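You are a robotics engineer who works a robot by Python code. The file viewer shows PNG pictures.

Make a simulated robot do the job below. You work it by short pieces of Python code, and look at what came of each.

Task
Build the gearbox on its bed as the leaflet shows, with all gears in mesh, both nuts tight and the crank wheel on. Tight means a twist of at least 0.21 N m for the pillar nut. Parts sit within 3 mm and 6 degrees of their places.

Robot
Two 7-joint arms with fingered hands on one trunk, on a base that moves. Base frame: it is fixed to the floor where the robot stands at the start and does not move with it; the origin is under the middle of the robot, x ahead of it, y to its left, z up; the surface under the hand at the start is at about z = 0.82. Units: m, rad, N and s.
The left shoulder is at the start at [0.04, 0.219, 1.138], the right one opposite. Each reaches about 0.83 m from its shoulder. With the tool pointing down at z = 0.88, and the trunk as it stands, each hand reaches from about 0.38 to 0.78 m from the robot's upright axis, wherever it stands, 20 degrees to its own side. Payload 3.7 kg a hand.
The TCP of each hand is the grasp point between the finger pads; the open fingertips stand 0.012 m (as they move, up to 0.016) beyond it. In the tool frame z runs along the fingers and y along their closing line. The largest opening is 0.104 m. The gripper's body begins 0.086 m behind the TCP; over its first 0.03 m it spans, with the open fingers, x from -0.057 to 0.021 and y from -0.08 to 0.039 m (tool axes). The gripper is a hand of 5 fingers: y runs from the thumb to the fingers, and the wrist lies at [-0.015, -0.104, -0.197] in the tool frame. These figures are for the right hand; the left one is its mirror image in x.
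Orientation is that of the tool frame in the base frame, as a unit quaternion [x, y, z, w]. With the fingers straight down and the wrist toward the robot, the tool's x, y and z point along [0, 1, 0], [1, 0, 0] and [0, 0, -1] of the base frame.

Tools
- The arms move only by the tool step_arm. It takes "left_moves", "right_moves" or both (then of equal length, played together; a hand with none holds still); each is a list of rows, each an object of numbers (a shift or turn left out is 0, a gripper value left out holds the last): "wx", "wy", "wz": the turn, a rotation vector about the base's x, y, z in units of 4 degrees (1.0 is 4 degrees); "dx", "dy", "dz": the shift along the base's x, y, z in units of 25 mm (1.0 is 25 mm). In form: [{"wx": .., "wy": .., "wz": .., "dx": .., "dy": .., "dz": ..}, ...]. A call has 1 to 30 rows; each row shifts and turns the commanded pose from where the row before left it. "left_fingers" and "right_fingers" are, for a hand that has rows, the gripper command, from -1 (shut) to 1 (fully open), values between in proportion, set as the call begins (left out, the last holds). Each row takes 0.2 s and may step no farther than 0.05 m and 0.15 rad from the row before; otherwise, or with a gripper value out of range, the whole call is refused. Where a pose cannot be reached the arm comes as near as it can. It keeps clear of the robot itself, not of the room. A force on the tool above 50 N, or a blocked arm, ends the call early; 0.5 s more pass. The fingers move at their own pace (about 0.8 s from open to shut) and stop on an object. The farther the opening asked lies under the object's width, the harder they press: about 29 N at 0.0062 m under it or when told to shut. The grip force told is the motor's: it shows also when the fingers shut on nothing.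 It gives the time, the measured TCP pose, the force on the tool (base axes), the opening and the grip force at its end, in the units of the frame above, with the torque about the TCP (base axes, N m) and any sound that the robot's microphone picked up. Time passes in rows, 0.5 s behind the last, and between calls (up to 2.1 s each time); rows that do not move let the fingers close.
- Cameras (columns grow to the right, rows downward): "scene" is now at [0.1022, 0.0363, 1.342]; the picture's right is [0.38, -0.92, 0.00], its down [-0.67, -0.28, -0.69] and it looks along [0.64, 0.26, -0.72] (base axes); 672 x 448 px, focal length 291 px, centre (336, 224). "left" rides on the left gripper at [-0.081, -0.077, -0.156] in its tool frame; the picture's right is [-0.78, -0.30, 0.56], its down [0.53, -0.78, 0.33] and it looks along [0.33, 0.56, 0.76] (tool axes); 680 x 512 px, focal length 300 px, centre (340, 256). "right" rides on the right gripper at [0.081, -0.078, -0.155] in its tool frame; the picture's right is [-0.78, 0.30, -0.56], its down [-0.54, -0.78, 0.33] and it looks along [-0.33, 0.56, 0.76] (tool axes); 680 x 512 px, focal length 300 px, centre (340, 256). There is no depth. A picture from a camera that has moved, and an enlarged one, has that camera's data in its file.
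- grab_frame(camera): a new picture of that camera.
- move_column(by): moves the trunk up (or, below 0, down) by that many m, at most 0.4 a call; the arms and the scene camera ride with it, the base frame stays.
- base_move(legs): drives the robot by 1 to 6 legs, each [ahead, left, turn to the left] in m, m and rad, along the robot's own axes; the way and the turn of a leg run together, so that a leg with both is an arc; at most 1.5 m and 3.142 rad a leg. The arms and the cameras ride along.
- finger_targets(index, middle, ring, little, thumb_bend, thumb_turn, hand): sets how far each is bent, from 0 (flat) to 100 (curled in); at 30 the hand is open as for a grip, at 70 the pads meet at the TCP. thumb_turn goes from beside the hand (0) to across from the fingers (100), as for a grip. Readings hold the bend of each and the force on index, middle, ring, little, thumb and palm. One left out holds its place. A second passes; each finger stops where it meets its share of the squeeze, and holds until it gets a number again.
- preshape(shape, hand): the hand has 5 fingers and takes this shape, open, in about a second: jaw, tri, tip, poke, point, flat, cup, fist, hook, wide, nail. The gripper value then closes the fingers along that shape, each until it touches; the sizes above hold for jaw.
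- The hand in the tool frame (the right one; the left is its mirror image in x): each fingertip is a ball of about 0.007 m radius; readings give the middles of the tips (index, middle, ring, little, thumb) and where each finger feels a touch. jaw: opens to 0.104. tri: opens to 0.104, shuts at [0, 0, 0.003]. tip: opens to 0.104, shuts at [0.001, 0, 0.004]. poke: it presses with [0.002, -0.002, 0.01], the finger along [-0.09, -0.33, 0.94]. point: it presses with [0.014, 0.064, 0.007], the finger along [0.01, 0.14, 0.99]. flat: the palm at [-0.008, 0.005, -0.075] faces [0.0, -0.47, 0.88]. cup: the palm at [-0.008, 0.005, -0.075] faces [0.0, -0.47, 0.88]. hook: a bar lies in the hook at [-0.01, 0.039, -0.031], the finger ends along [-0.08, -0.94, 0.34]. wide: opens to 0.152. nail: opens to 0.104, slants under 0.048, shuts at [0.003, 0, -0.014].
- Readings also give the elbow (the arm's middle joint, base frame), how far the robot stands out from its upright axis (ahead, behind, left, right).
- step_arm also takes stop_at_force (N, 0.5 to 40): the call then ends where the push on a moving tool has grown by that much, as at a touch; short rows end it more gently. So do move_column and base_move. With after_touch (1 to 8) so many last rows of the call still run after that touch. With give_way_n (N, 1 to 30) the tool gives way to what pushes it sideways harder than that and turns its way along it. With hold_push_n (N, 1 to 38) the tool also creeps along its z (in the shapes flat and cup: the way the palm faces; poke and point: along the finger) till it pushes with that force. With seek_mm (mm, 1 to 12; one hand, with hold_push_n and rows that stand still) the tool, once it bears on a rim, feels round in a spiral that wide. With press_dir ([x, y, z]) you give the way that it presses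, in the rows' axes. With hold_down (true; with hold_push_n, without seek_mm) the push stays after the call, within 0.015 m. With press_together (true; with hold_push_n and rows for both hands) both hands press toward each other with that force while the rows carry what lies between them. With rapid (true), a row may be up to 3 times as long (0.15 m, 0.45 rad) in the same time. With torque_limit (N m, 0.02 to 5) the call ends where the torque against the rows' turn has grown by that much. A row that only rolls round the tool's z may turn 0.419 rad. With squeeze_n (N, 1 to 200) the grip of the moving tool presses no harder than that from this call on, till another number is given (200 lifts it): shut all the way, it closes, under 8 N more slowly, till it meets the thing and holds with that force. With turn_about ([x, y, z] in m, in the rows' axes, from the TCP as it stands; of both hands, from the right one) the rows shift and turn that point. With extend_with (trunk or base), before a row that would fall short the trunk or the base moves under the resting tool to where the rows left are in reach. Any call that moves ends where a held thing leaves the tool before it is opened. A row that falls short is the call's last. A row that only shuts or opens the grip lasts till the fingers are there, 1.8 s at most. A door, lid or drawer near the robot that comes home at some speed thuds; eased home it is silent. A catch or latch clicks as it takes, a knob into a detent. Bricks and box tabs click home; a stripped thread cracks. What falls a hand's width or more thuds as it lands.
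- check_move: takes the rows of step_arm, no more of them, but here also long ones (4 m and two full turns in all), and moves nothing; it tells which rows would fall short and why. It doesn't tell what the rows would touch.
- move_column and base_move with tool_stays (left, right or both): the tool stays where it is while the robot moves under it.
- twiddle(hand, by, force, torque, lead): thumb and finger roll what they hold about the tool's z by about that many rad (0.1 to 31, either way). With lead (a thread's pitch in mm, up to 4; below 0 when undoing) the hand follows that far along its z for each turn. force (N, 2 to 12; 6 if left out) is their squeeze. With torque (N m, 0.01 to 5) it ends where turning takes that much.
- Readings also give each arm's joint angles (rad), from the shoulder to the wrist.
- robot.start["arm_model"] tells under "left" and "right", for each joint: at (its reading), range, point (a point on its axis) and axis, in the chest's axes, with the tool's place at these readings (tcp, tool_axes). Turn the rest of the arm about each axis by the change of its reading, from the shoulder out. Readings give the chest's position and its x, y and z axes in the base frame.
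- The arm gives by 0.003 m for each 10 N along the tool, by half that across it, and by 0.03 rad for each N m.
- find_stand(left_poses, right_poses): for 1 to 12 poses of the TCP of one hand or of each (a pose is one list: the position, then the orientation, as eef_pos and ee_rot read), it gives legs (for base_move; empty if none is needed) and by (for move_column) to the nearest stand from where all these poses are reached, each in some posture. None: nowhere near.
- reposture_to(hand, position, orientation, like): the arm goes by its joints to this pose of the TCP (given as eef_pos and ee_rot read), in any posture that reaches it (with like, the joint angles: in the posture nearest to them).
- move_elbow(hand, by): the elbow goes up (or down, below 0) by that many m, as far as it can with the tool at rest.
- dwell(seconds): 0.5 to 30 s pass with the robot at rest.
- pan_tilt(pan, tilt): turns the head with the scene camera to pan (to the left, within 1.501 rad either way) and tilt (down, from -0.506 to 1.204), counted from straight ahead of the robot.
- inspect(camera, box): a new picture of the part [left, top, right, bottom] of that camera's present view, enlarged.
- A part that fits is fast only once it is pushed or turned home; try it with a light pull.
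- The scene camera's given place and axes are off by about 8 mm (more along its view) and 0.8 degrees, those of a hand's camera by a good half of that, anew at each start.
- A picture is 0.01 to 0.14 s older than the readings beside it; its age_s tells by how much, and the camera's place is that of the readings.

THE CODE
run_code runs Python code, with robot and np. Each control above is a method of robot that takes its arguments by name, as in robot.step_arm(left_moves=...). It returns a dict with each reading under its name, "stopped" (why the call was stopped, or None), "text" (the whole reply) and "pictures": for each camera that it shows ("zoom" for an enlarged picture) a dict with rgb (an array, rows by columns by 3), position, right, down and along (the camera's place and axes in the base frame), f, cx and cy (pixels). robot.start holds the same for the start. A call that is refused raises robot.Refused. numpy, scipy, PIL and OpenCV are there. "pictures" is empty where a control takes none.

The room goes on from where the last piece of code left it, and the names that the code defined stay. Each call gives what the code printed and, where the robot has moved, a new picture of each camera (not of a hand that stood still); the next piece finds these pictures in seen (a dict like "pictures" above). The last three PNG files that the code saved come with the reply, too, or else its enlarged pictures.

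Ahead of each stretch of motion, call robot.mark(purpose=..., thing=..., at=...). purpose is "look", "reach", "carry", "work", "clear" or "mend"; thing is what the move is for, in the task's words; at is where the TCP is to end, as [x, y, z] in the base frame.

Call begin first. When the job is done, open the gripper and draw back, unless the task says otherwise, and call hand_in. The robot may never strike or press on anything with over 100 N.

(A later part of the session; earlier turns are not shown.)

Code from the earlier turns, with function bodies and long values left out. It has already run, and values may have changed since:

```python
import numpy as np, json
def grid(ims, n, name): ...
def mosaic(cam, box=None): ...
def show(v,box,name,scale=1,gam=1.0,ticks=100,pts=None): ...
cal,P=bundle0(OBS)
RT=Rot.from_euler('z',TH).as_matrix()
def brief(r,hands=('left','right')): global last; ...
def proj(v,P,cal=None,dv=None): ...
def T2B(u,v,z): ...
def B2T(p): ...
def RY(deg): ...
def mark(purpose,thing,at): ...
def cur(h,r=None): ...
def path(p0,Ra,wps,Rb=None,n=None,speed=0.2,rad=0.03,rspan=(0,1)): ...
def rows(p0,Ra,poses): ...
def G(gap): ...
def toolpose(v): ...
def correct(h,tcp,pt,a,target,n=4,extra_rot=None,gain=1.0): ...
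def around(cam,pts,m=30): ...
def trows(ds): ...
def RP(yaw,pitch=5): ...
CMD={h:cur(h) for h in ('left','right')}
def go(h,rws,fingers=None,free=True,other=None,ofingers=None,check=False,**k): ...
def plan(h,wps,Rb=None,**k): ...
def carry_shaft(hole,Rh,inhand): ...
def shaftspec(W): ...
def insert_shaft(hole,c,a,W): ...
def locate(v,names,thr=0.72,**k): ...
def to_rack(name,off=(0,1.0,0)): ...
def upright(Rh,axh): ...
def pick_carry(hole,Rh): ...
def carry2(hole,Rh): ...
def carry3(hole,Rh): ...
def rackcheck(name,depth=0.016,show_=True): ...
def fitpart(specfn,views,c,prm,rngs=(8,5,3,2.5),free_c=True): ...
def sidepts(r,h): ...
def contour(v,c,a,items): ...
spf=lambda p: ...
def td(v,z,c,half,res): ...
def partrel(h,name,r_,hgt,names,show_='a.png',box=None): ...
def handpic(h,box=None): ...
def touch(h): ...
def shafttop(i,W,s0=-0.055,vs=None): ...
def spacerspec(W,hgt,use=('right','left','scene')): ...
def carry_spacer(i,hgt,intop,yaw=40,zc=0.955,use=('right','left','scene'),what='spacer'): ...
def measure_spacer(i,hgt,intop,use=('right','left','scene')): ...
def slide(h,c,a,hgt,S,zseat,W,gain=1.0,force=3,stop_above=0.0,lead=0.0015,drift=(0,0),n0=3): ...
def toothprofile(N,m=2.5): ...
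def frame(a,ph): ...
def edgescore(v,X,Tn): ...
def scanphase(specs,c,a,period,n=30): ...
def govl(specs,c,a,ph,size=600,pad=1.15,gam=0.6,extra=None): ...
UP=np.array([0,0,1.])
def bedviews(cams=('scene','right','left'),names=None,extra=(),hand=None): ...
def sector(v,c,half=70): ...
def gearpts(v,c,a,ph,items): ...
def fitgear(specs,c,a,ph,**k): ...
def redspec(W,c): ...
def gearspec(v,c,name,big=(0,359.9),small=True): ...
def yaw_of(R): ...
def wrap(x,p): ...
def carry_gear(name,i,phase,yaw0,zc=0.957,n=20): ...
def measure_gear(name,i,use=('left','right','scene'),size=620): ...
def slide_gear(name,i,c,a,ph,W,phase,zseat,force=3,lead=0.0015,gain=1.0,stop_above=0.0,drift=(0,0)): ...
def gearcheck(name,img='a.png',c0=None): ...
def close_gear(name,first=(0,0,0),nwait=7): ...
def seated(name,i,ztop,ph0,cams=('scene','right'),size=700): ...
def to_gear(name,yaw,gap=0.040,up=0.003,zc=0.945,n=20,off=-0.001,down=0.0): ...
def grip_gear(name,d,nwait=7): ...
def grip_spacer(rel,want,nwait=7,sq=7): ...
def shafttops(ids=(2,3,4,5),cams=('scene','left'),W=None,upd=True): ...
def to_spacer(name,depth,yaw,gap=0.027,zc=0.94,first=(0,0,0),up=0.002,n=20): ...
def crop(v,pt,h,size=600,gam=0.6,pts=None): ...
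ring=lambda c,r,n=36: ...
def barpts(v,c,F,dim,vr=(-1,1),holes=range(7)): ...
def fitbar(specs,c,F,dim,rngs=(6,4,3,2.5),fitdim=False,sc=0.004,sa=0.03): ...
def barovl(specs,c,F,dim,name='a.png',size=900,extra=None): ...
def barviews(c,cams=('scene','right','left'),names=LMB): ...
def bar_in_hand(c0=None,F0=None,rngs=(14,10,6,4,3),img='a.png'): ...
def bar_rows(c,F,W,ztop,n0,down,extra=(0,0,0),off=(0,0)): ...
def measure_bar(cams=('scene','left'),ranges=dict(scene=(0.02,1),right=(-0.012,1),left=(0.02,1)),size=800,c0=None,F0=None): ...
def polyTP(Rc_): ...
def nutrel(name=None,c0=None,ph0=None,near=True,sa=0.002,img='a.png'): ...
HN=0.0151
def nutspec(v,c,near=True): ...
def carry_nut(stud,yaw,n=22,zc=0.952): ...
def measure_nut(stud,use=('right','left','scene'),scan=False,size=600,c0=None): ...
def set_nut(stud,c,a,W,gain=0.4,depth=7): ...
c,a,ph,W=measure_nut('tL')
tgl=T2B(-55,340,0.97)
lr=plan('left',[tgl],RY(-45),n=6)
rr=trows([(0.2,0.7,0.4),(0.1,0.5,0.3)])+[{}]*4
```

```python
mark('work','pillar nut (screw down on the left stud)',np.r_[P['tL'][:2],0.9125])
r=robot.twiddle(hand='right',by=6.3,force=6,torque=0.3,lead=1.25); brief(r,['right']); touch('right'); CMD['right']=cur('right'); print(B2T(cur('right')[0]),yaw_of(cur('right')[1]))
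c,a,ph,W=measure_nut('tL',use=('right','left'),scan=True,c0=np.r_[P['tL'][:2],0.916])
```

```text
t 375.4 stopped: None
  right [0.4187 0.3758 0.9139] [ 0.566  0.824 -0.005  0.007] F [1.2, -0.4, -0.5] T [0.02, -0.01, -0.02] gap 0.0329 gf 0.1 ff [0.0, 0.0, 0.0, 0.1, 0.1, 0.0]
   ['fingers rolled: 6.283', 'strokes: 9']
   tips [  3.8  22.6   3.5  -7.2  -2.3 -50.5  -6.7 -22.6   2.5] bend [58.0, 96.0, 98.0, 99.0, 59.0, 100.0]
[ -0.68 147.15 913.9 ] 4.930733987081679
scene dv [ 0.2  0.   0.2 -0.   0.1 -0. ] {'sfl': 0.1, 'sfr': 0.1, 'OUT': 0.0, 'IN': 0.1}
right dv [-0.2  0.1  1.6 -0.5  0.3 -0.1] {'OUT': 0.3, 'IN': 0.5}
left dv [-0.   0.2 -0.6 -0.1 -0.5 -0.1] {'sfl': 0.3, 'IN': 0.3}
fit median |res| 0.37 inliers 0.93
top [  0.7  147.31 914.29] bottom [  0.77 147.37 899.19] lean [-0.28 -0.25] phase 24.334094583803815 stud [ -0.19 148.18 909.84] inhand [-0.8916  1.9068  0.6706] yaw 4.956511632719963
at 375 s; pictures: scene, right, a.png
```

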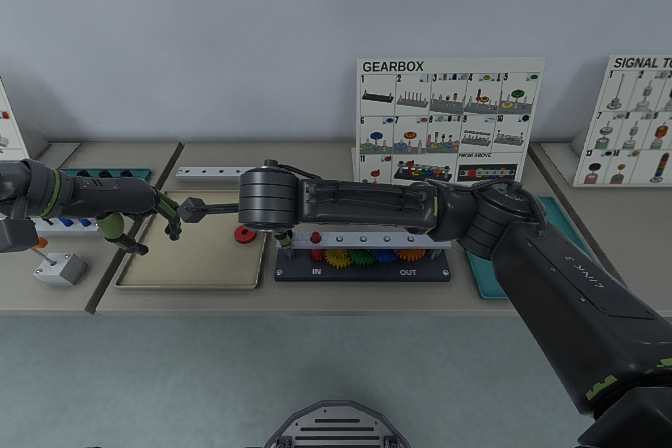

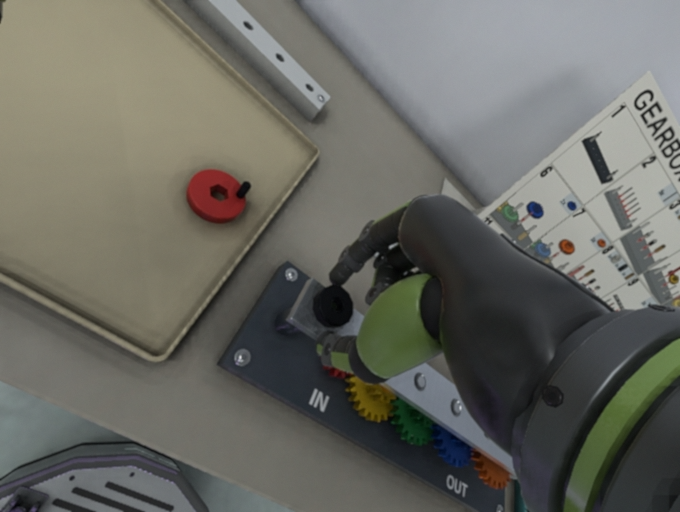

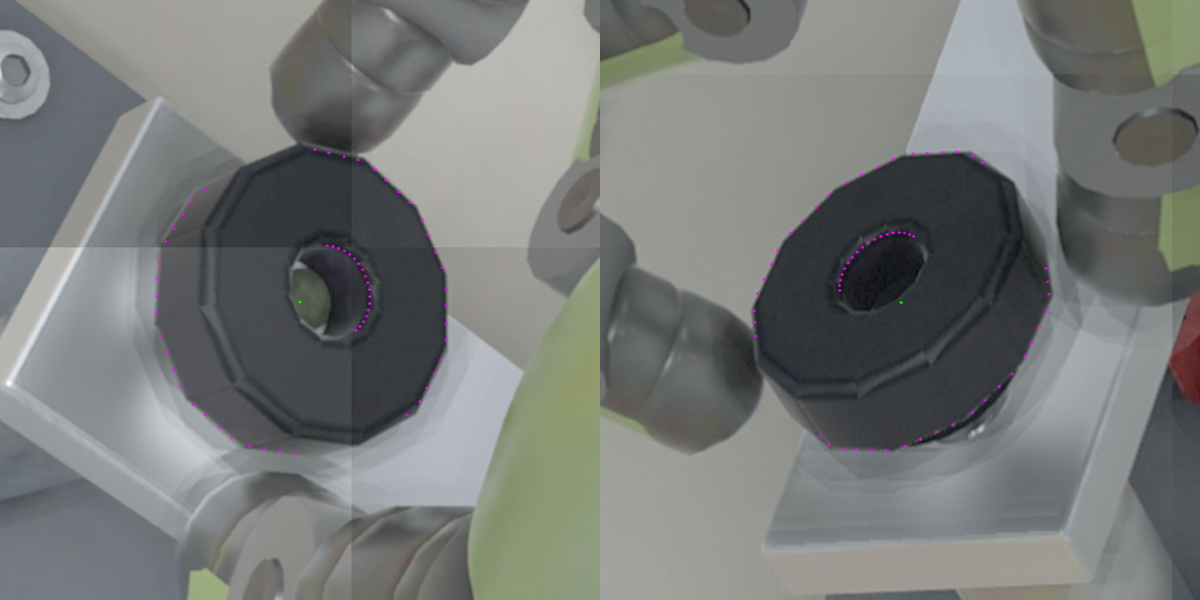

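```python
r=robot.twiddle(hand='right',by=25,force=6,torque=0.3,lead=1.2); brief(r,['right']); touch('right'); CMD['right']=cur('right'); print(B2T(cur('right')[0]),yaw_of(cur('right')[1]))
def nutz(stud,W,use,z0):
    best=None
    for z in z0+np.arange(-3,3.1,0.1)/1000:
        c0=np.r_[P[stud][:2],z]; sp=[(W[k],nutspec(W[k],c0)+[('ring',.0042,-0.0008,'far')]) for k in use]
        for ph in np.radians(np.arange(0,30,2.)):
            s=sum(edgescore(v,*gearpts(v,c0,UP,ph,it)) for v,it in sp)
            if best is None or s>best[0]: best=(s,z,np.degrees(ph))
    print('nut top on the stud axis: z %.1f phase %.0f'%(best[1]*1000,best[2])); return best
c,a,ph,W=measure_nut('tL',use=('right','left'),scan=True,c0=np.r_[P['tL'][:2],0.912]); nutz('tL',W,('left',),0.913)
```

```text
t 445.1 stopped: None
  right [0.4236 0.3609 0.9117] [ 0.592  0.806 -0.004  0.006] F [0.6, 0.5, -0.7] T [-0.02, -0.01, 0.02] gap 0.036 gf 0.2 ff [0.0, 0.0, 0.0, 0.1, 0.0, 0.1]
   ['left_mean force: [0.06, -0.06, 0.05]', 'right_mean force: [0.07, -1.25, 0.4]', 'fingers rolled: 17.296', 'strokes: 21']
   tips [ -0.1  24.2   3.9  -9.   -4.1 -47.1   0.4 -24.2   2.5] bend [56.0, 93.0, 95.0, 96.0, 56.0, 100.0]
[ -0.1  131.48 911.7 ] 1.3070587319966687
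scene dv [ 0.2 -0.   0.2  0.   0.1  0. ] {'sfl': 0.1, 'sfr': 0.1, 'OUT': 0.1, 'IN': 0.0}
right dv [ 0.6  0.1 -0.1  0.2 -0.1 -0.6] {'OUT': 0.1, 'IN': 0.2}
left dv [ 0.   0.2 -0.6 -0.1 -0.5 -0.1] {'sfl': 0.3, 'IN': 0.3}
fit median |res| 0.23 inliers 0.90
top [  0.58 147.49 911.23] bottom [  0.64 147.61 896.13] lean [-0.23 -0.48] phase 16.30010316905686 stud [ -0.19 148.18 909.84] inhand [14.2326  1.6954  0.5295] yaw 1.356046244143399
nut top on the stud axis: z 911.7 phase 22
at 445 s; pictures: scene, right, a.png
```

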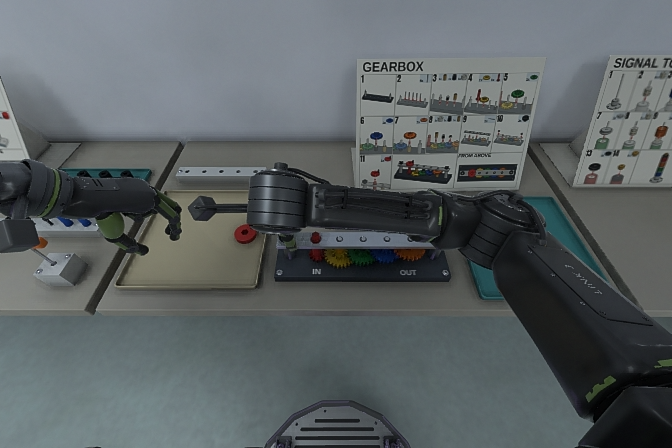

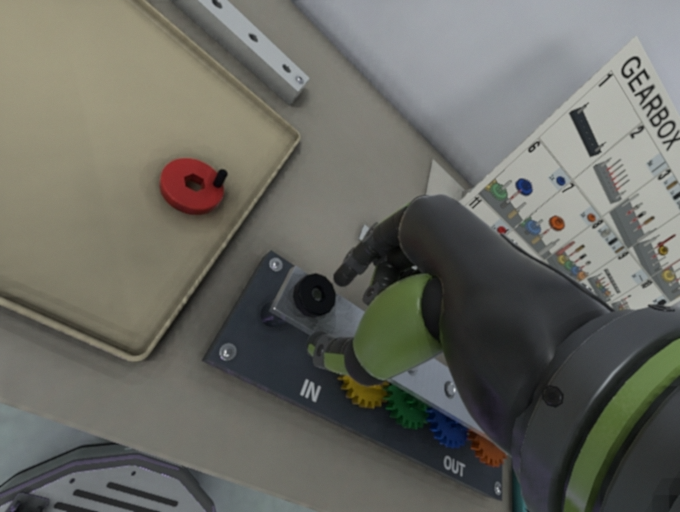

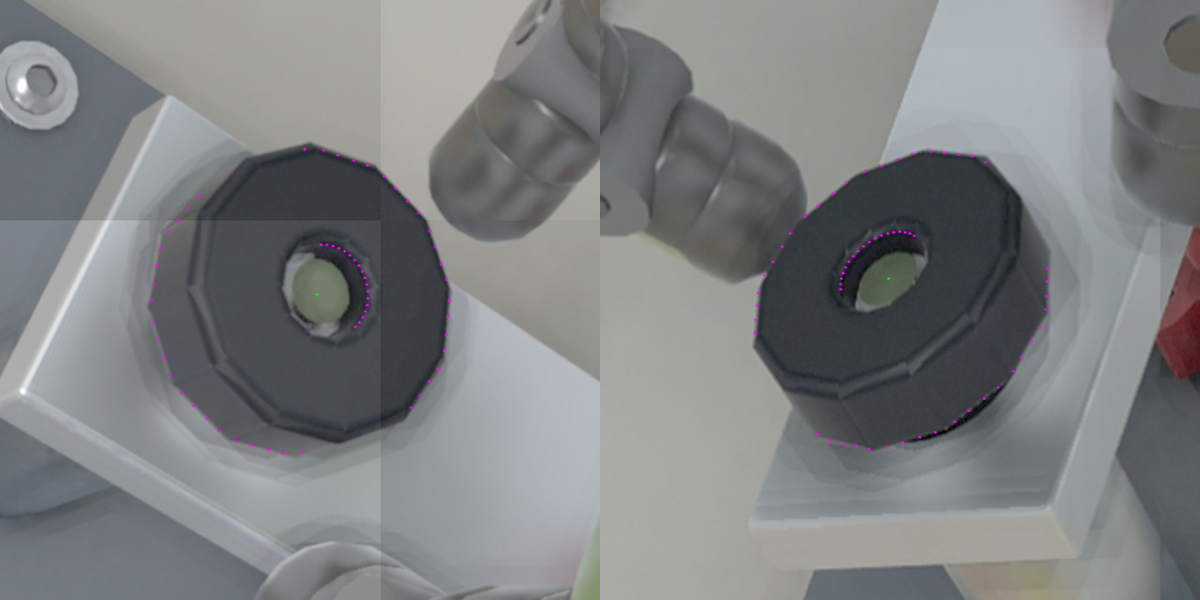

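```python
print(r['text']); print([k for k in r.keys()])
```

```text
clock: 445.1
left_eef_pos: [0.3123, 0.5475, 0.9688]
left_ee_rot: [0.861, 0.509, 0.0, -0.001]
left_contact_force: [-0.5, 0.3, 0.2]
left_mean force: [0.06, -0.06, 0.05]
left_ft_torque: [-0.04, 0.0, 0.01]
left_finger_gap: 0.0304
left_grasp_force: 0.1
left_shape: tri
left_bend: [58.0, 58.0, 95.0, 96.0, 59.0, 100.0]
left_finger forces: [0.1, 0.1, 0.0, 0.0, 0.0, 0.0]
left_fingertips: [[-0.0084, 0.0232, 0.0033], [0.0088, 0.0233, 0.0035], [0.0246, -0.0068, -0.0547], [0.0364, -0.0075, -0.0621], [0.0005, -0.0239, 0.003]]
left_joint angles: [1.009, 1.543, -0.902, 2.197, 1.714, -1.028, -0.157]
left_elbow: [-0.0528, 0.6931, 1.1402]
right_eef_pos: [0.4236, 0.3609, 0.9117]
right_ee_rot: [0.592, 0.806, -0.004, 0.006]
right_contact_force: [0.6, 0.5, -0.7]
right_mean force: [0.07, -1.25, 0.4]
right_ft_torque: [-0.02, -0.01, 0.02]
right_finger_gap: 0.036
right_grasp_force: 0.2
right_shape: tip
right_bend: [56.0, 93.0, 95.0, 96.0, 56.0, 100.0]
right_finger forces: [0.0, 0.0, 0.0, 0.1, 0.0, 0.1]
right_fingertips: [[-0.0001, 0.0242, 0.0039], [-0.009, -0.0041, -0.0471], [-0.0254, -0.007, -0.0546], [-0.036, -0.0077, -0.0615], [0.0004, -0.0242, 0.0025]]
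right_joint angles: [1.22, 0.054, -1.353, 1.829, 0.595, -1.859, 1.48]
right_elbow: [0.4222, 0.0463, 1.0382]
trunk travel left (down, up): [-0.379, 0.092]
robot x, y, heading: [0.0369, 0.1601, 0.288]
stands out: [0.479, 0.357, 0.605, 0.278]
chest position: [0.0358, 0.1622, 1.1414]
chest axes: [[0.9595, 0.2816, -0.0014], [-0.2816, 0.9595, -0.0021], [0.0007, 0.0024, 1.0]]
head pan, tilt: [0.002, 0.878]
fingers rolled: 17.296
strokes: 21
['stopped', 'text', 'clock', 'left_eef_pos', 'left_ee_rot', 'left_contact_force', 'left_mean force', 'left_ft_torque', 'left_finger_gap', 'left_grasp_force', 'left_shape', 'left_bend', 'left_finger forces', 'left_fingertips', 'left_joint angles', 'left_elbow', 'right_eef_pos', 'right_ee_rot', 'right_contact_force', 'right_mean force', 'right_ft_torque', 'right_finger_gap', 'right_grasp_force', 'right_shape', 'right_bend', 'right_finger forces', 'right_fingertips', 'right_joint angles', 'right_elbow', 'trunk travel left (down, up)', 'robot x, y, heading', 'stands out', 'chest position', 'chest axes', 'head pan, tilt', 'fingers rolled', 'strokes', 'pictures']
at 445 s; pictures: none, as the robot has not moved
```

```python
CMD['right']=cur('right')
tcp,Rv=toolpose(W['right']); cn=np.r_[P['tL'][:2],0.9117]; print(Rv.T@(cn-tcp)*1000)
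t,R=CMD['right']; Rg=RY(17); d=cn-Rg@np.array([-1.0,1.2,0.7])/1000-tcp; print(d@RT*1000)
mark('reach','pillar nut (left) to check its tightness',t+d)
r=go('right',plan('right',[t+d],Rg,n=6),free=False,stop_at_force=4); touch('right')
c,a,ph,W=measure_nut('tL',use=('right','left'),scan=True,c0=cn); tcp,Rv=toolpose(W['right']); print(Rv.T@(cn-tcp)*1000)
```

```text
[14.9355  0.9384  0.0512]
[-0.8551 15.557   0.4569]
t 446.6 stopped: None
  right [0.4189 0.3755 0.9105] [ 0.476  0.88   0.    -0.001] F [-0.4, -0.3, -0.9] T [0.0, -0.01, 0.02] gap 0.0358 gf 0.1 ff [0.0, 0.0, 0.0, 0.0, 0.0, 0.0]
   ["right joints allow a turn about the tool's z of: [1.745, -2.967]"]
   meas-cmd [ 0.4 -0.2 -1.7] [1. 1. 1.]
   tips [ -0.1  24.2   3.9  -9.   -4.1 -47.1   0.4 -24.2   2.5] bend [56.0, 93.0, 95.0, 96.0, 56.0, 100.0]
scene dv [ 0.2 -0.   0.1 -0.   0.1  0. ] {'sfl': 0.1, 'sfr': 0.2, 'OUT': 0.1, 'IN': 0.1, 'tR': 0.4}
right dv [ 0.1 -0.   0.1  0.1  0.2 -0. ] {'IN': 0.0}
left dv [-0.   0.2 -0.5 -0.1 -0.5 -0.1] {'sfl': 0.3, 'IN': 0.2}
fit median |res| 0.41 inliers 0.90
top [  0.52 147.58 911.4 ] bottom [  0.74 147.82 896.31] lean [-0.86 -0.92] phase 17.381057625358594 stud [ -0.19 148.18 909.84] inhand [-1.1542  1.9493  1.6786] yaw 17.069464993009976
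[-0.3744  1.4439  1.3791]
at 447 s; pictures: scene, right, a.png
```

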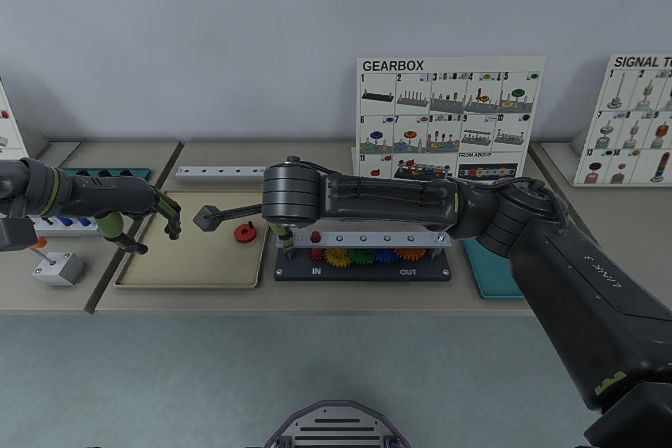

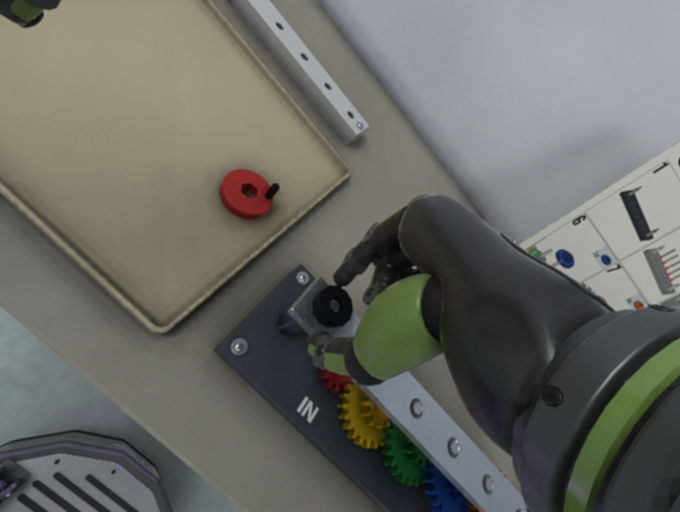

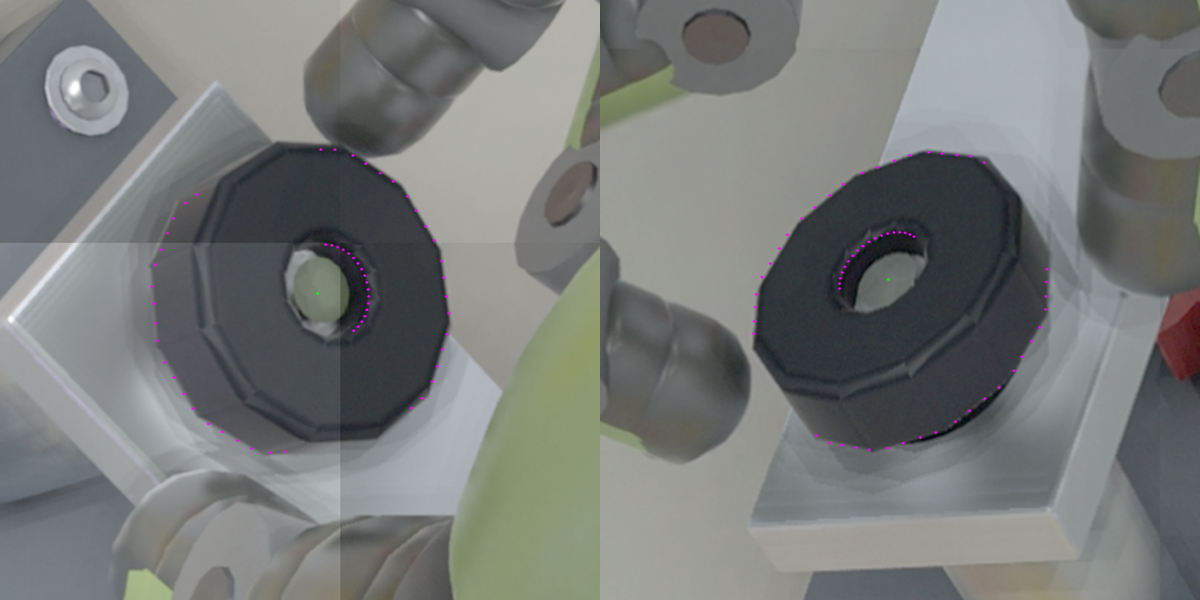

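```python
mark('work','pillar nut (tighten the left one)',CMD['right'][0])
r=go('right',trows([(0,0.2,-0.5)])+[{}]*5,fingers=-1,squeeze_n=7,free=False); touch('right')
r=go('right',[{}]*3,fingers=-1,squeeze_n=20,free=False); touch('right')
r=go('right',trows([(0,0,0,-2.5)]*14),free=False,torque_limit=0.28); touch('right'); print('yaw',yaw_of(cur('right')[1]),B2T(cur('right')[0]))
def nutpic(img='a.png'):
    a1=mosaic('right',[290,255,385,365]); a2=around('left',[P[CURSTUD]+[0,0,0.002]],m=22); m=proj(a2,P[CURSTUD])
    grid([show(a1,[1740,1560,2300,2120],None,scale=1.1,gam=0.5,ticks=0),show(a2,[m[0]-140,m[1]-140,m[0]+140,m[1]+140],None,scale=2.2,gam=0.5,ticks=0)],2,img)
CURSTUD='tL'; nutpic()
```

```text
t 448.7 stopped: None
  right [0.4172 0.3757 0.9117] [0.476 0.879 0.    0.   ] F [0.4, 1.0, 0.2] T [-0.01, -0.02, -0.01] gap 0.026 gf 7.0 ff [5.9, 0.0, 0.0, 0.1, 5.4, 0.0]
   ['left_mean force: [0.03, -0.26, -0.07]', 'right_mean force: [0.45, 0.55, 0.21]', 'right_touch: [[-0.0002, 0.0153, 0.0041], -, -, -, [-0.0005, -0.013, 0.0015]]', "right joints allow a turn about the tool's z of: [1.745, -2.967]"]
   meas-cmd [-1.2  0.2  0. ] [-0. -0.  0.]
   tips [ -0.2  20.    3.9  -9.   -2.6 -58.3  -0.2 -18.8   1.5] bend [60.0, 100.0, 100.0, 100.0, 61.0, 100.0]
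t 449.7 stopped: None
  right [0.4175 0.3754 0.9117] [0.477 0.879 0.    0.   ] F [-0.4, -0.1, 0.0] T [0.0, -0.04, -0.02] gap 0.023 gf 20.2 ff [17.4, 0.1, 0.0, 0.0, 18.1, 0.0]
   ['left_mean force: [0.01, -0.11, 0.12]', 'right_mean force: [0.1, 1.0, -0.32]', 'right_touch: [[0.0004, 0.0152, 0.0042], -, -, -, [0.0007, -0.0131, 0.0034]]', "right joints allow a turn about the tool's z of: [1.745, -2.967]"]
   meas-cmd [-1.  -0.1  0. ] [-0. -0. -1.]
   tips [  2.4  18.7   3.1  -8.8  -2.  -59.3   0.3 -17.7   2.9] bend [61.0, 100.0, 100.0, 100.0, 62.0, 100.0]
t 454.1 stopped: None
  right [0.4211 0.3852 0.9119] [ 0.716  0.698  0.007 -0.002] F [13.8, 24.4, 0.1] T [0.05, -0.05, 0.08] gap 0.0101 gf 20.4 ff [26.1, 0.0, 0.0, 0.1, 12.6, 0.1]
   ['right_touch: [[0.0013, 0.0059, 0.0027], -, -, -, [0.0047, 0.0033, 0.0024]]', "right joints allow a turn about the tool's z of: [1.222, -3.665]"]
   meas-cmd [5.2 8.3 0.2] [ 10. -10.   8.]
   tips [  3.5   8.4   2.9  -9.9  -2.6 -59.3  10.2   4.9  -3.6] bend [70.0, 100.0, 100.0, 100.0, 73.0, 98.0]
yaw -17.56048492097499 [  4.23 155.52 911.9 ]
at 454 s; pictures: scene, right, a.png
```

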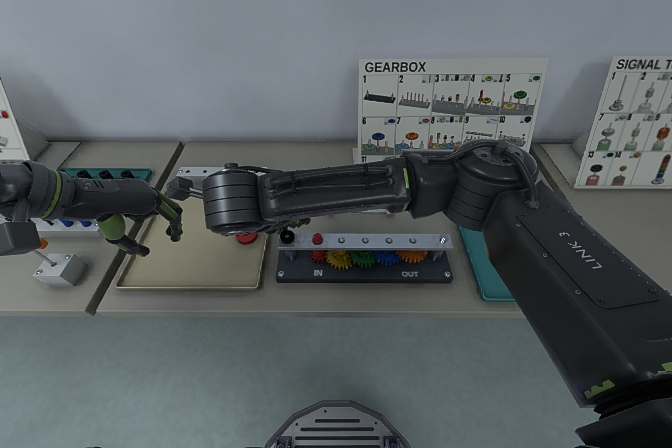

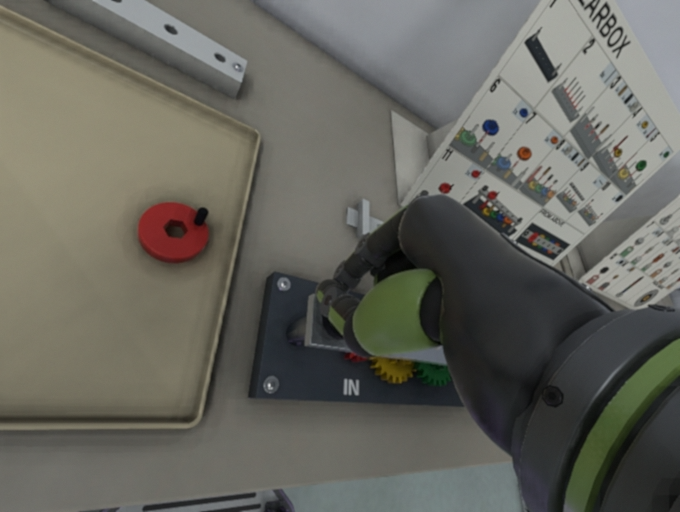

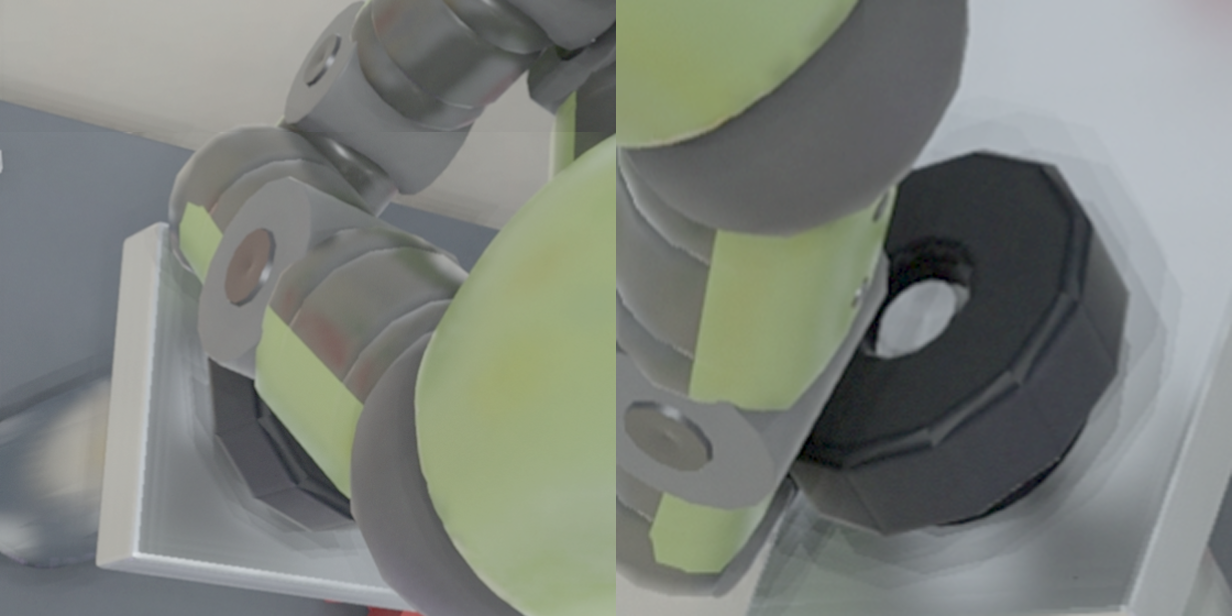

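```python
t,R=CMD['right']
mark('mend','pillar nut (take the side load off, regrip with three fingers)',np.r_[P['tL'][:2],0.95])
r=go('right',trows([(2.5,5,0),(2.5,5,0),(1.5,3,0.5)]),free=False); touch('right')
```

```text
t 455.5 stopped: stopped in row 3 (right hand): the held thing left the tool; the commanded pose is now the measured one
  right [0.4231 0.3911 0.9113] [0.717 0.697 0.    0.001] F [2.0, -0.3, 0.1] T [0.04, 0.0, -0.01] gap 0.0055 gf 20.2 ff [0.0, 0.0, 0.0, 0.0, 0.0, 0.0]
   ["right joints allow a turn about the tool's z of: [0.873, -3.316]", 'stopped in row 3 (right hand): the held thing left the tool; the commanded pose is now the measured one']
   tips [  2.1   4.6   2.   -9.9  -2.6 -59.3   7.9   3.2  -1.2] bend [71.0, 100.0, 100.0, 100.0, 74.0, 99.0]
at 456 s; pictures: scene, right
```

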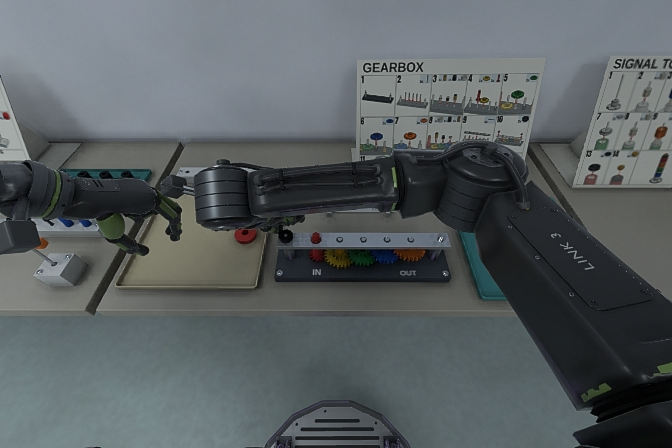

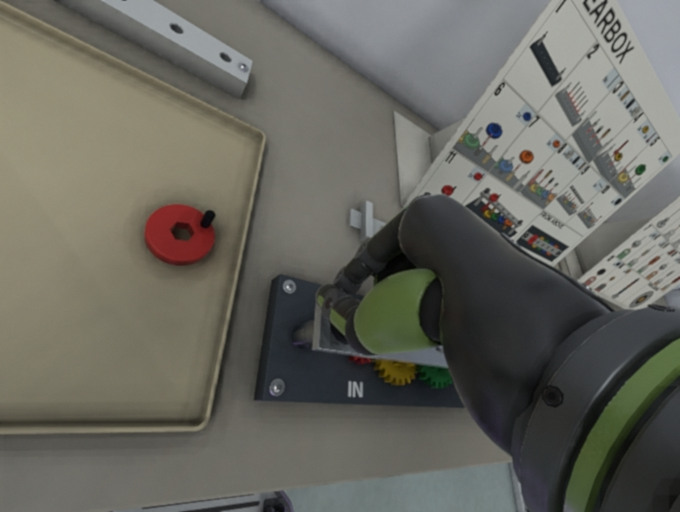

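```python
t,R=CMD['right']; Rg=RP(45,1.2); NT=np.array([-0.0017,0.0012,0.0022])
hov=cn-Rg@NT+[0,0,0.032]
r=go('right',plan('right',[t+[0,0,0.025],hov],Rg,n=12,rad=0.015,rspan=(0.3,1)),check=True)
r=robot.preshape(shape='tri',hand='right'); brief(r,['right'])
c,a,ph,W=measure_nut('tL',use=('right','left','scene'),scan=True,c0=cn)
```

```text
Traceback (most recent call last):
  File "code172", line 4, in <module>
    r=go('right',plan('right',[t+[0,0,0.025],hov],Rg,n=12,rad=0.015,rspan=(0.3,1)),check=True)
  File "code42", line 16, in go
    r=robot.step_arm(**a,**k); brief(r,[h] if other is None else [h,o])
Refused: row 5 steps farther than a row can; nothing moved
at 456 s; pictures: scene
```

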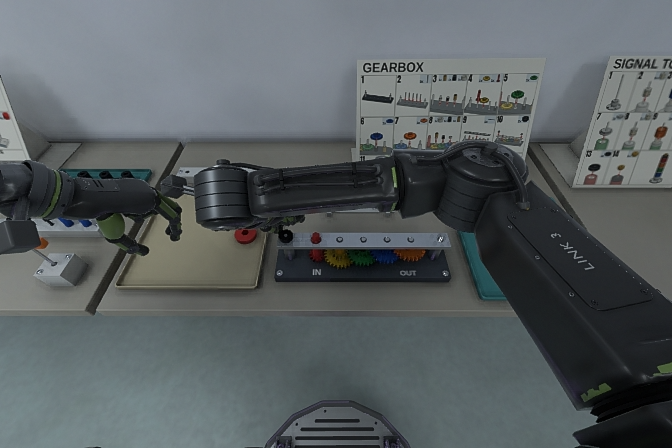

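```python
r=go('right',plan('right',[t+[0,0,0.025],hov],Rg,n=16,rad=0.015,rspan=(0.25,1)),check=True)
r=robot.preshape(shape='tri',hand='right'); brief(r,['right'])
c,a,ph,W=measure_nut('tL',use=('right','left','scene'),scan=True,c0=cn)
```

```text
t 459.0 stopped: None
  right [0.4161 0.3758 0.9457] [0.25  0.968 0.01  0.005] F [0.1, 0.2, 0.3] T [0.0, -0.01, -0.01] gap 0.0002 gf 19.6 ff [0.1, 0.0, 0.1, 0.0, 0.1, 0.0]
   ["right joints allow a turn about the tool's z of: [2.269, -2.618]"]
   meas-cmd [-0.9 -0.6 -0.2] [-3. -4. -1.]
t 459.9 stopped: None
  right [0.4163 0.3758 0.9456] [0.252 0.968 0.01  0.004] F [-0.6, 0.0, 0.9] T [0.02, -0.01, -0.01] gap 0.0973 gf 0.0 ff [0.0, 0.0, 0.0, 0.0, 0.0, 0.0]
   []
scene dv [ 0.2 -0.   0.3  0.   0.1 -0. ] {'sfl': 0.1, 'sfr': 0.1, 'OUT': 0.1, 'IN': 0.1, 'tR': 0.3}
right dv [-0.5  0.1  0.1 -0.2 -0.8 -0.1] {'sfl': 0.2, 'IN': 0.1}
left dv [ 0.1  0.2 -0.4 -0.2  0.1 -0. ] {'sfl': 0.2, 'IN': 0.2}
fit median |res| 0.22 inliers 0.94
top [  0.18 148.16 912.05] bottom [ -0.1  148.25 896.96] lean [ 1.07 -0.33] phase 10.977877708817521 stud [ -0.19 148.18 909.84] inhand [-3.5327  1.4899 34.4825] yaw 44.77170541061695
at 478 s; pictures: scene, right, a.png
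```

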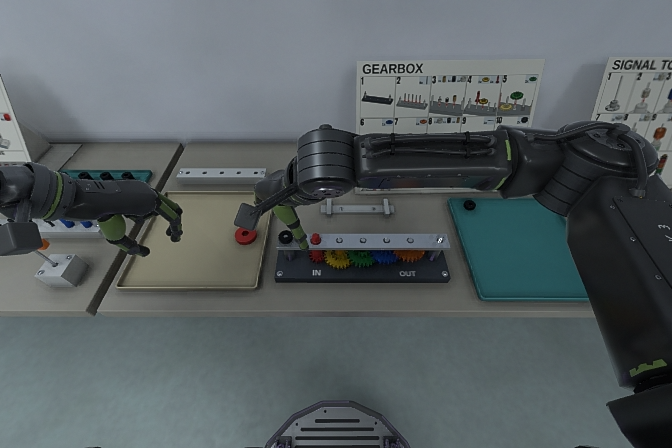

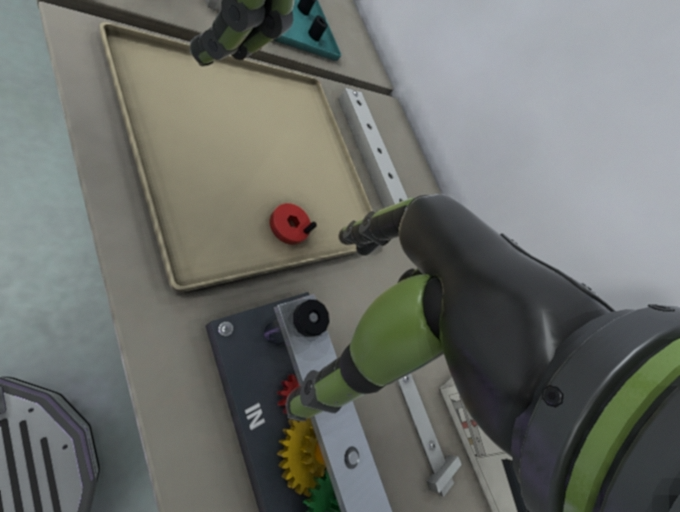

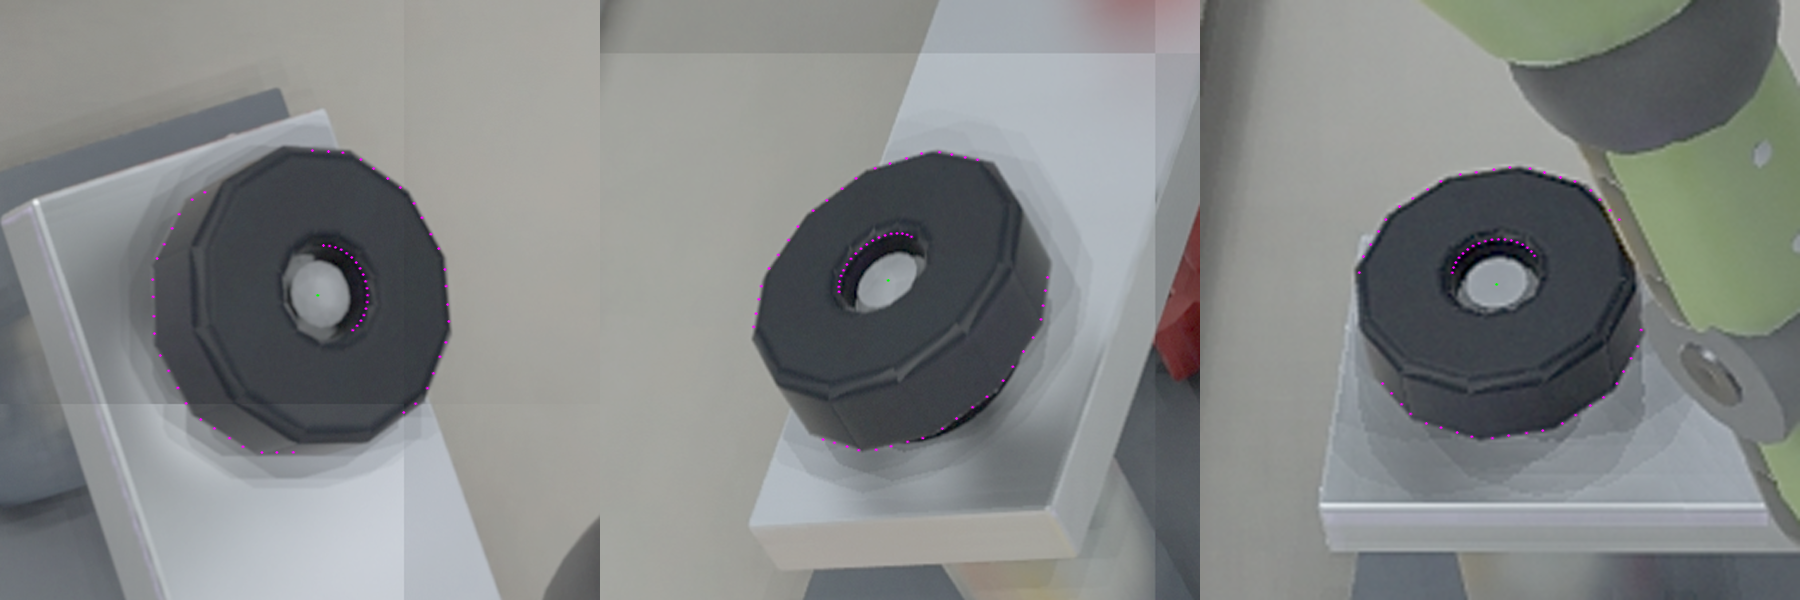

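```python
cn=np.r_[P['tL'][:2],0.9119]
def onto_nut(cn,W,yaw,n=6,gap=0.036):
    tcp,Rv=toolpose(W['right']); t,R=cur('right'); Rg=RP(yaw,1.2); d=cn-Rg@NT-tcp
    rws=rows(t,R,path(t,R,[t+d+[0,0,0.004]],Rg,n=n))
    r=go('right',rws,fingers=G(gap),squeeze_n=200,free=False); touch('right')
onto_nut(cn,W,41)
c,a,ph,W=measure_nut('tL',use=('right','left','scene'),scan=True,c0=cn); tcp,Rv=toolpose(W['right']); print(Rv.T@(cn-tcp)*1000)
```

```text
t 481.8 stopped: None
  right [0.4167 0.3764 0.9167] [0.28  0.96  0.009 0.002] F [-0.1, -1.1, -0.4] T [0.02, 0.0, -0.01] gap 0.0331 gf 0.1 ff [0.1, 0.1, 0.0, 0.1, 0.7, 0.0]
   ['right_touch: [-, -, -, -, [0.0002, -0.0138, 0.0038]]', "right joints allow a turn about the tool's z of: [2.269, -2.618]"]
   meas-cmd [-1.5  0.7 -0.7] [-1.  2.  2.]
   tips [  7.9  20.9   4.   -9.4  21.5   3.1  -0.1 -20.6   2.1] bend [59.0, 60.0, 96.0, 97.0, 58.0, 100.0]
scene dv [ 0.2 -0.   0.3  0.   0.2 -0. ] {'sfl': 0.1, 'sfr': 0.1, 'OUT': 0.1, 'IN': 0.1, 'tR': 0.4}
right dv [-0.4  0.6  0.  -1.3 -0.8 -0.3] {'sfl': 0.2, 'IN': 0.1}
left dv [ 0.2  0.2 -0.3 -0.2  0.1 -0.1] {'sfl': 0.2, 'IN': 0.2}
fit median |res| 0.23 inliers 0.90
top [  0.14 148.02 911.89] bottom [ -0.05 148.22 896.79] lean [ 0.75 -0.79] phase 10.798265167496984 stud [ -0.19 148.18 909.84] inhand [-1.9591  0.9691  5.3037] yaw 41.30127830077155
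[-1.6159  0.8223  5.2906]
at 482 s; pictures: scene, right, a.png
```

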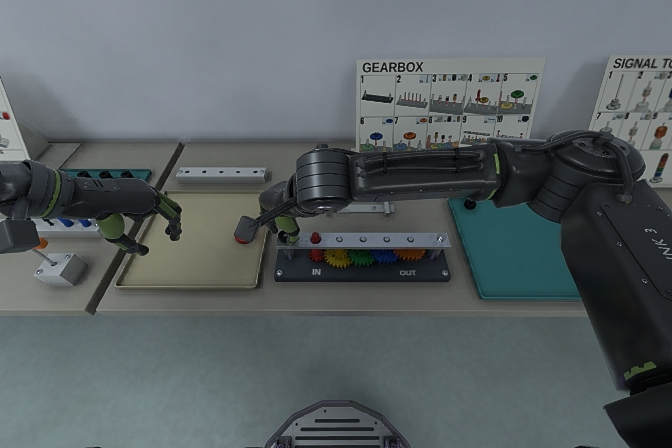

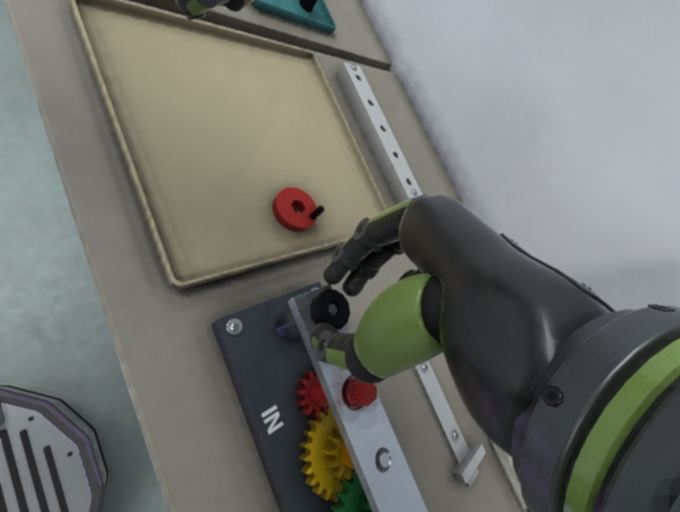

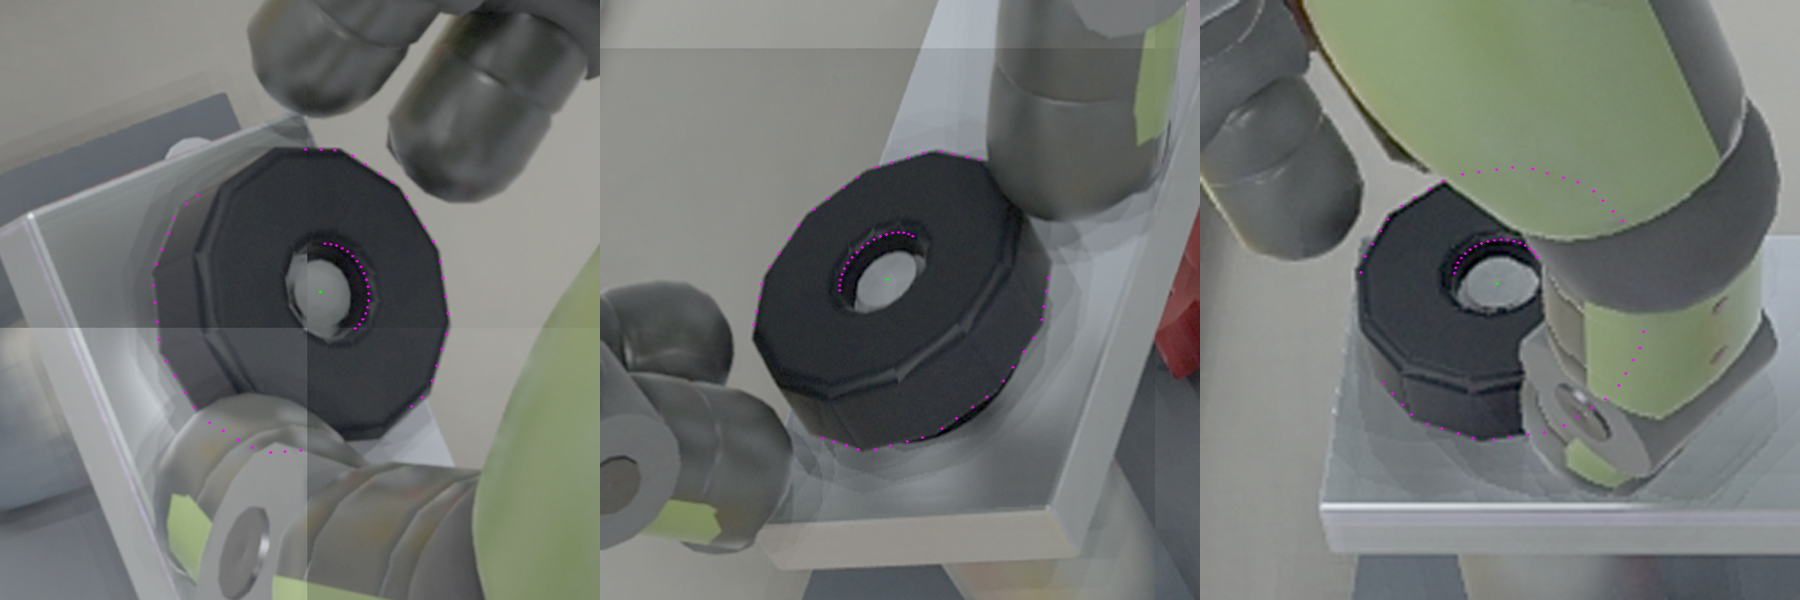

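```python
mark('work','pillar nut (tighten the left one)',cn)
dT=(CMD['right'][1]@np.array([0.2,-1.0,0]))@RT
r=go('right',trows([(dT[0],dT[1],-1.5),(0,0,-1.6)]),free=False,stop_at_force=4); touch('right')
r=go('right',[{}]*4,fingers=-1,squeeze_n=7,free=False); touch('right')
r=go('right',[{}]*2,fingers=-1,squeeze_n=20,free=False); touch('right')
def tq():
    r=last; F=np.array(r.get('right_mean force',r['right_contact_force'])); print('   yaw %.1f'%yaw_of(cur('right')[1]),'F',F@RT,'T',np.array(r['right_ft_torque'])@RT,'ff',r['right_finger forces'])
tq(); nutpic()
```

```text
t 482.5 stopped: None
  right [0.4175 0.3773 0.9145] [0.28  0.96  0.009 0.001] F [-0.2, -1.1, -0.3] T [0.0, 0.02, -0.01] gap 0.0371 gf 0.0 ff [0.0, 0.0, 0.1, 0.1, 0.1, 0.0]
   ["right joints allow a turn about the tool's z of: [2.269, -2.618]"]
   meas-cmd [0.4 1.8 0.2] [-0.  4.  2.]
   tips [  7.8  25.4   3.7  -9.1  25.4   3.8  -0.1 -26.3   2.6] bend [56.0, 56.0, 95.0, 96.0, 55.0, 100.0]
t 484.4 stopped: None
  right [0.4175 0.3776 0.9146] [0.28  0.96  0.009 0.002] F [0.2, 1.1, -0.1] T [-0.02, 0.04, 0.0] gap 0.0222 gf 5.6 ff [2.1, 2.4, 0.1, 0.0, 4.2, 0.0]
   ['left_mean force: [0.1, -0.03, -0.07]', 'right_mean force: [-0.16, 0.25, 0.1]', 'right_touch: [[0.0053, 0.0116, 0.0043], [-0.0074, 0.0121, 0.0039], -, -, [-0.0004, -0.0131, 0.0033]]', "right joints allow a turn about the tool's z of: [2.269, -2.618]"]
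   meas-cmd [0.5 2.1 0.3] [-1.  2.  2.]
   tips [  8.   15.9   4.   -9.4  16.6   3.2   0.1 -20.5   3.1] bend [63.0, 62.0, 99.0, 100.0, 61.0, 100.0]
t 485.3 stopped: None
  right [0.4175 0.3776 0.9143] [0.28  0.96  0.009 0.002] F [-2.0, -0.2, 0.2] T [-0.04, 0.05, 0.01] gap 0.02 gf 20.1 ff [8.8, 10.1, 0.1, 0.1, 18.8, 0.0]
   ['left_mean force: [0.0, -0.12, -0.22]', 'right_mean force: [-1.03, -0.25, 0.33]', 'right_touch: [[0.0056, 0.0104, 0.0032], [-0.0067, 0.0124, 0.0033], -, -, [0.0009, -0.0138, 0.0033]]', "right joints allow a turn about the tool's z of: [2.269, -2.618]"]
   meas-cmd [ 0.5  2.1 -0. ] [-1.  2.  2.]
   tips [  8.8  14.7   4.5  -7.4  15.8   2.4   0.  -19.2   2.9] bend [64.0, 63.0, 100.0, 100.0, 61.0, 100.0]
   yaw 41.4 F [-1.0589  0.0454  0.33  ] T [-0.0246  0.0591  0.01  ] ff [8.8, 10.1, 0.1, 0.1, 18.8, 0.0]
at 485 s; pictures: scene, right, a.png
```

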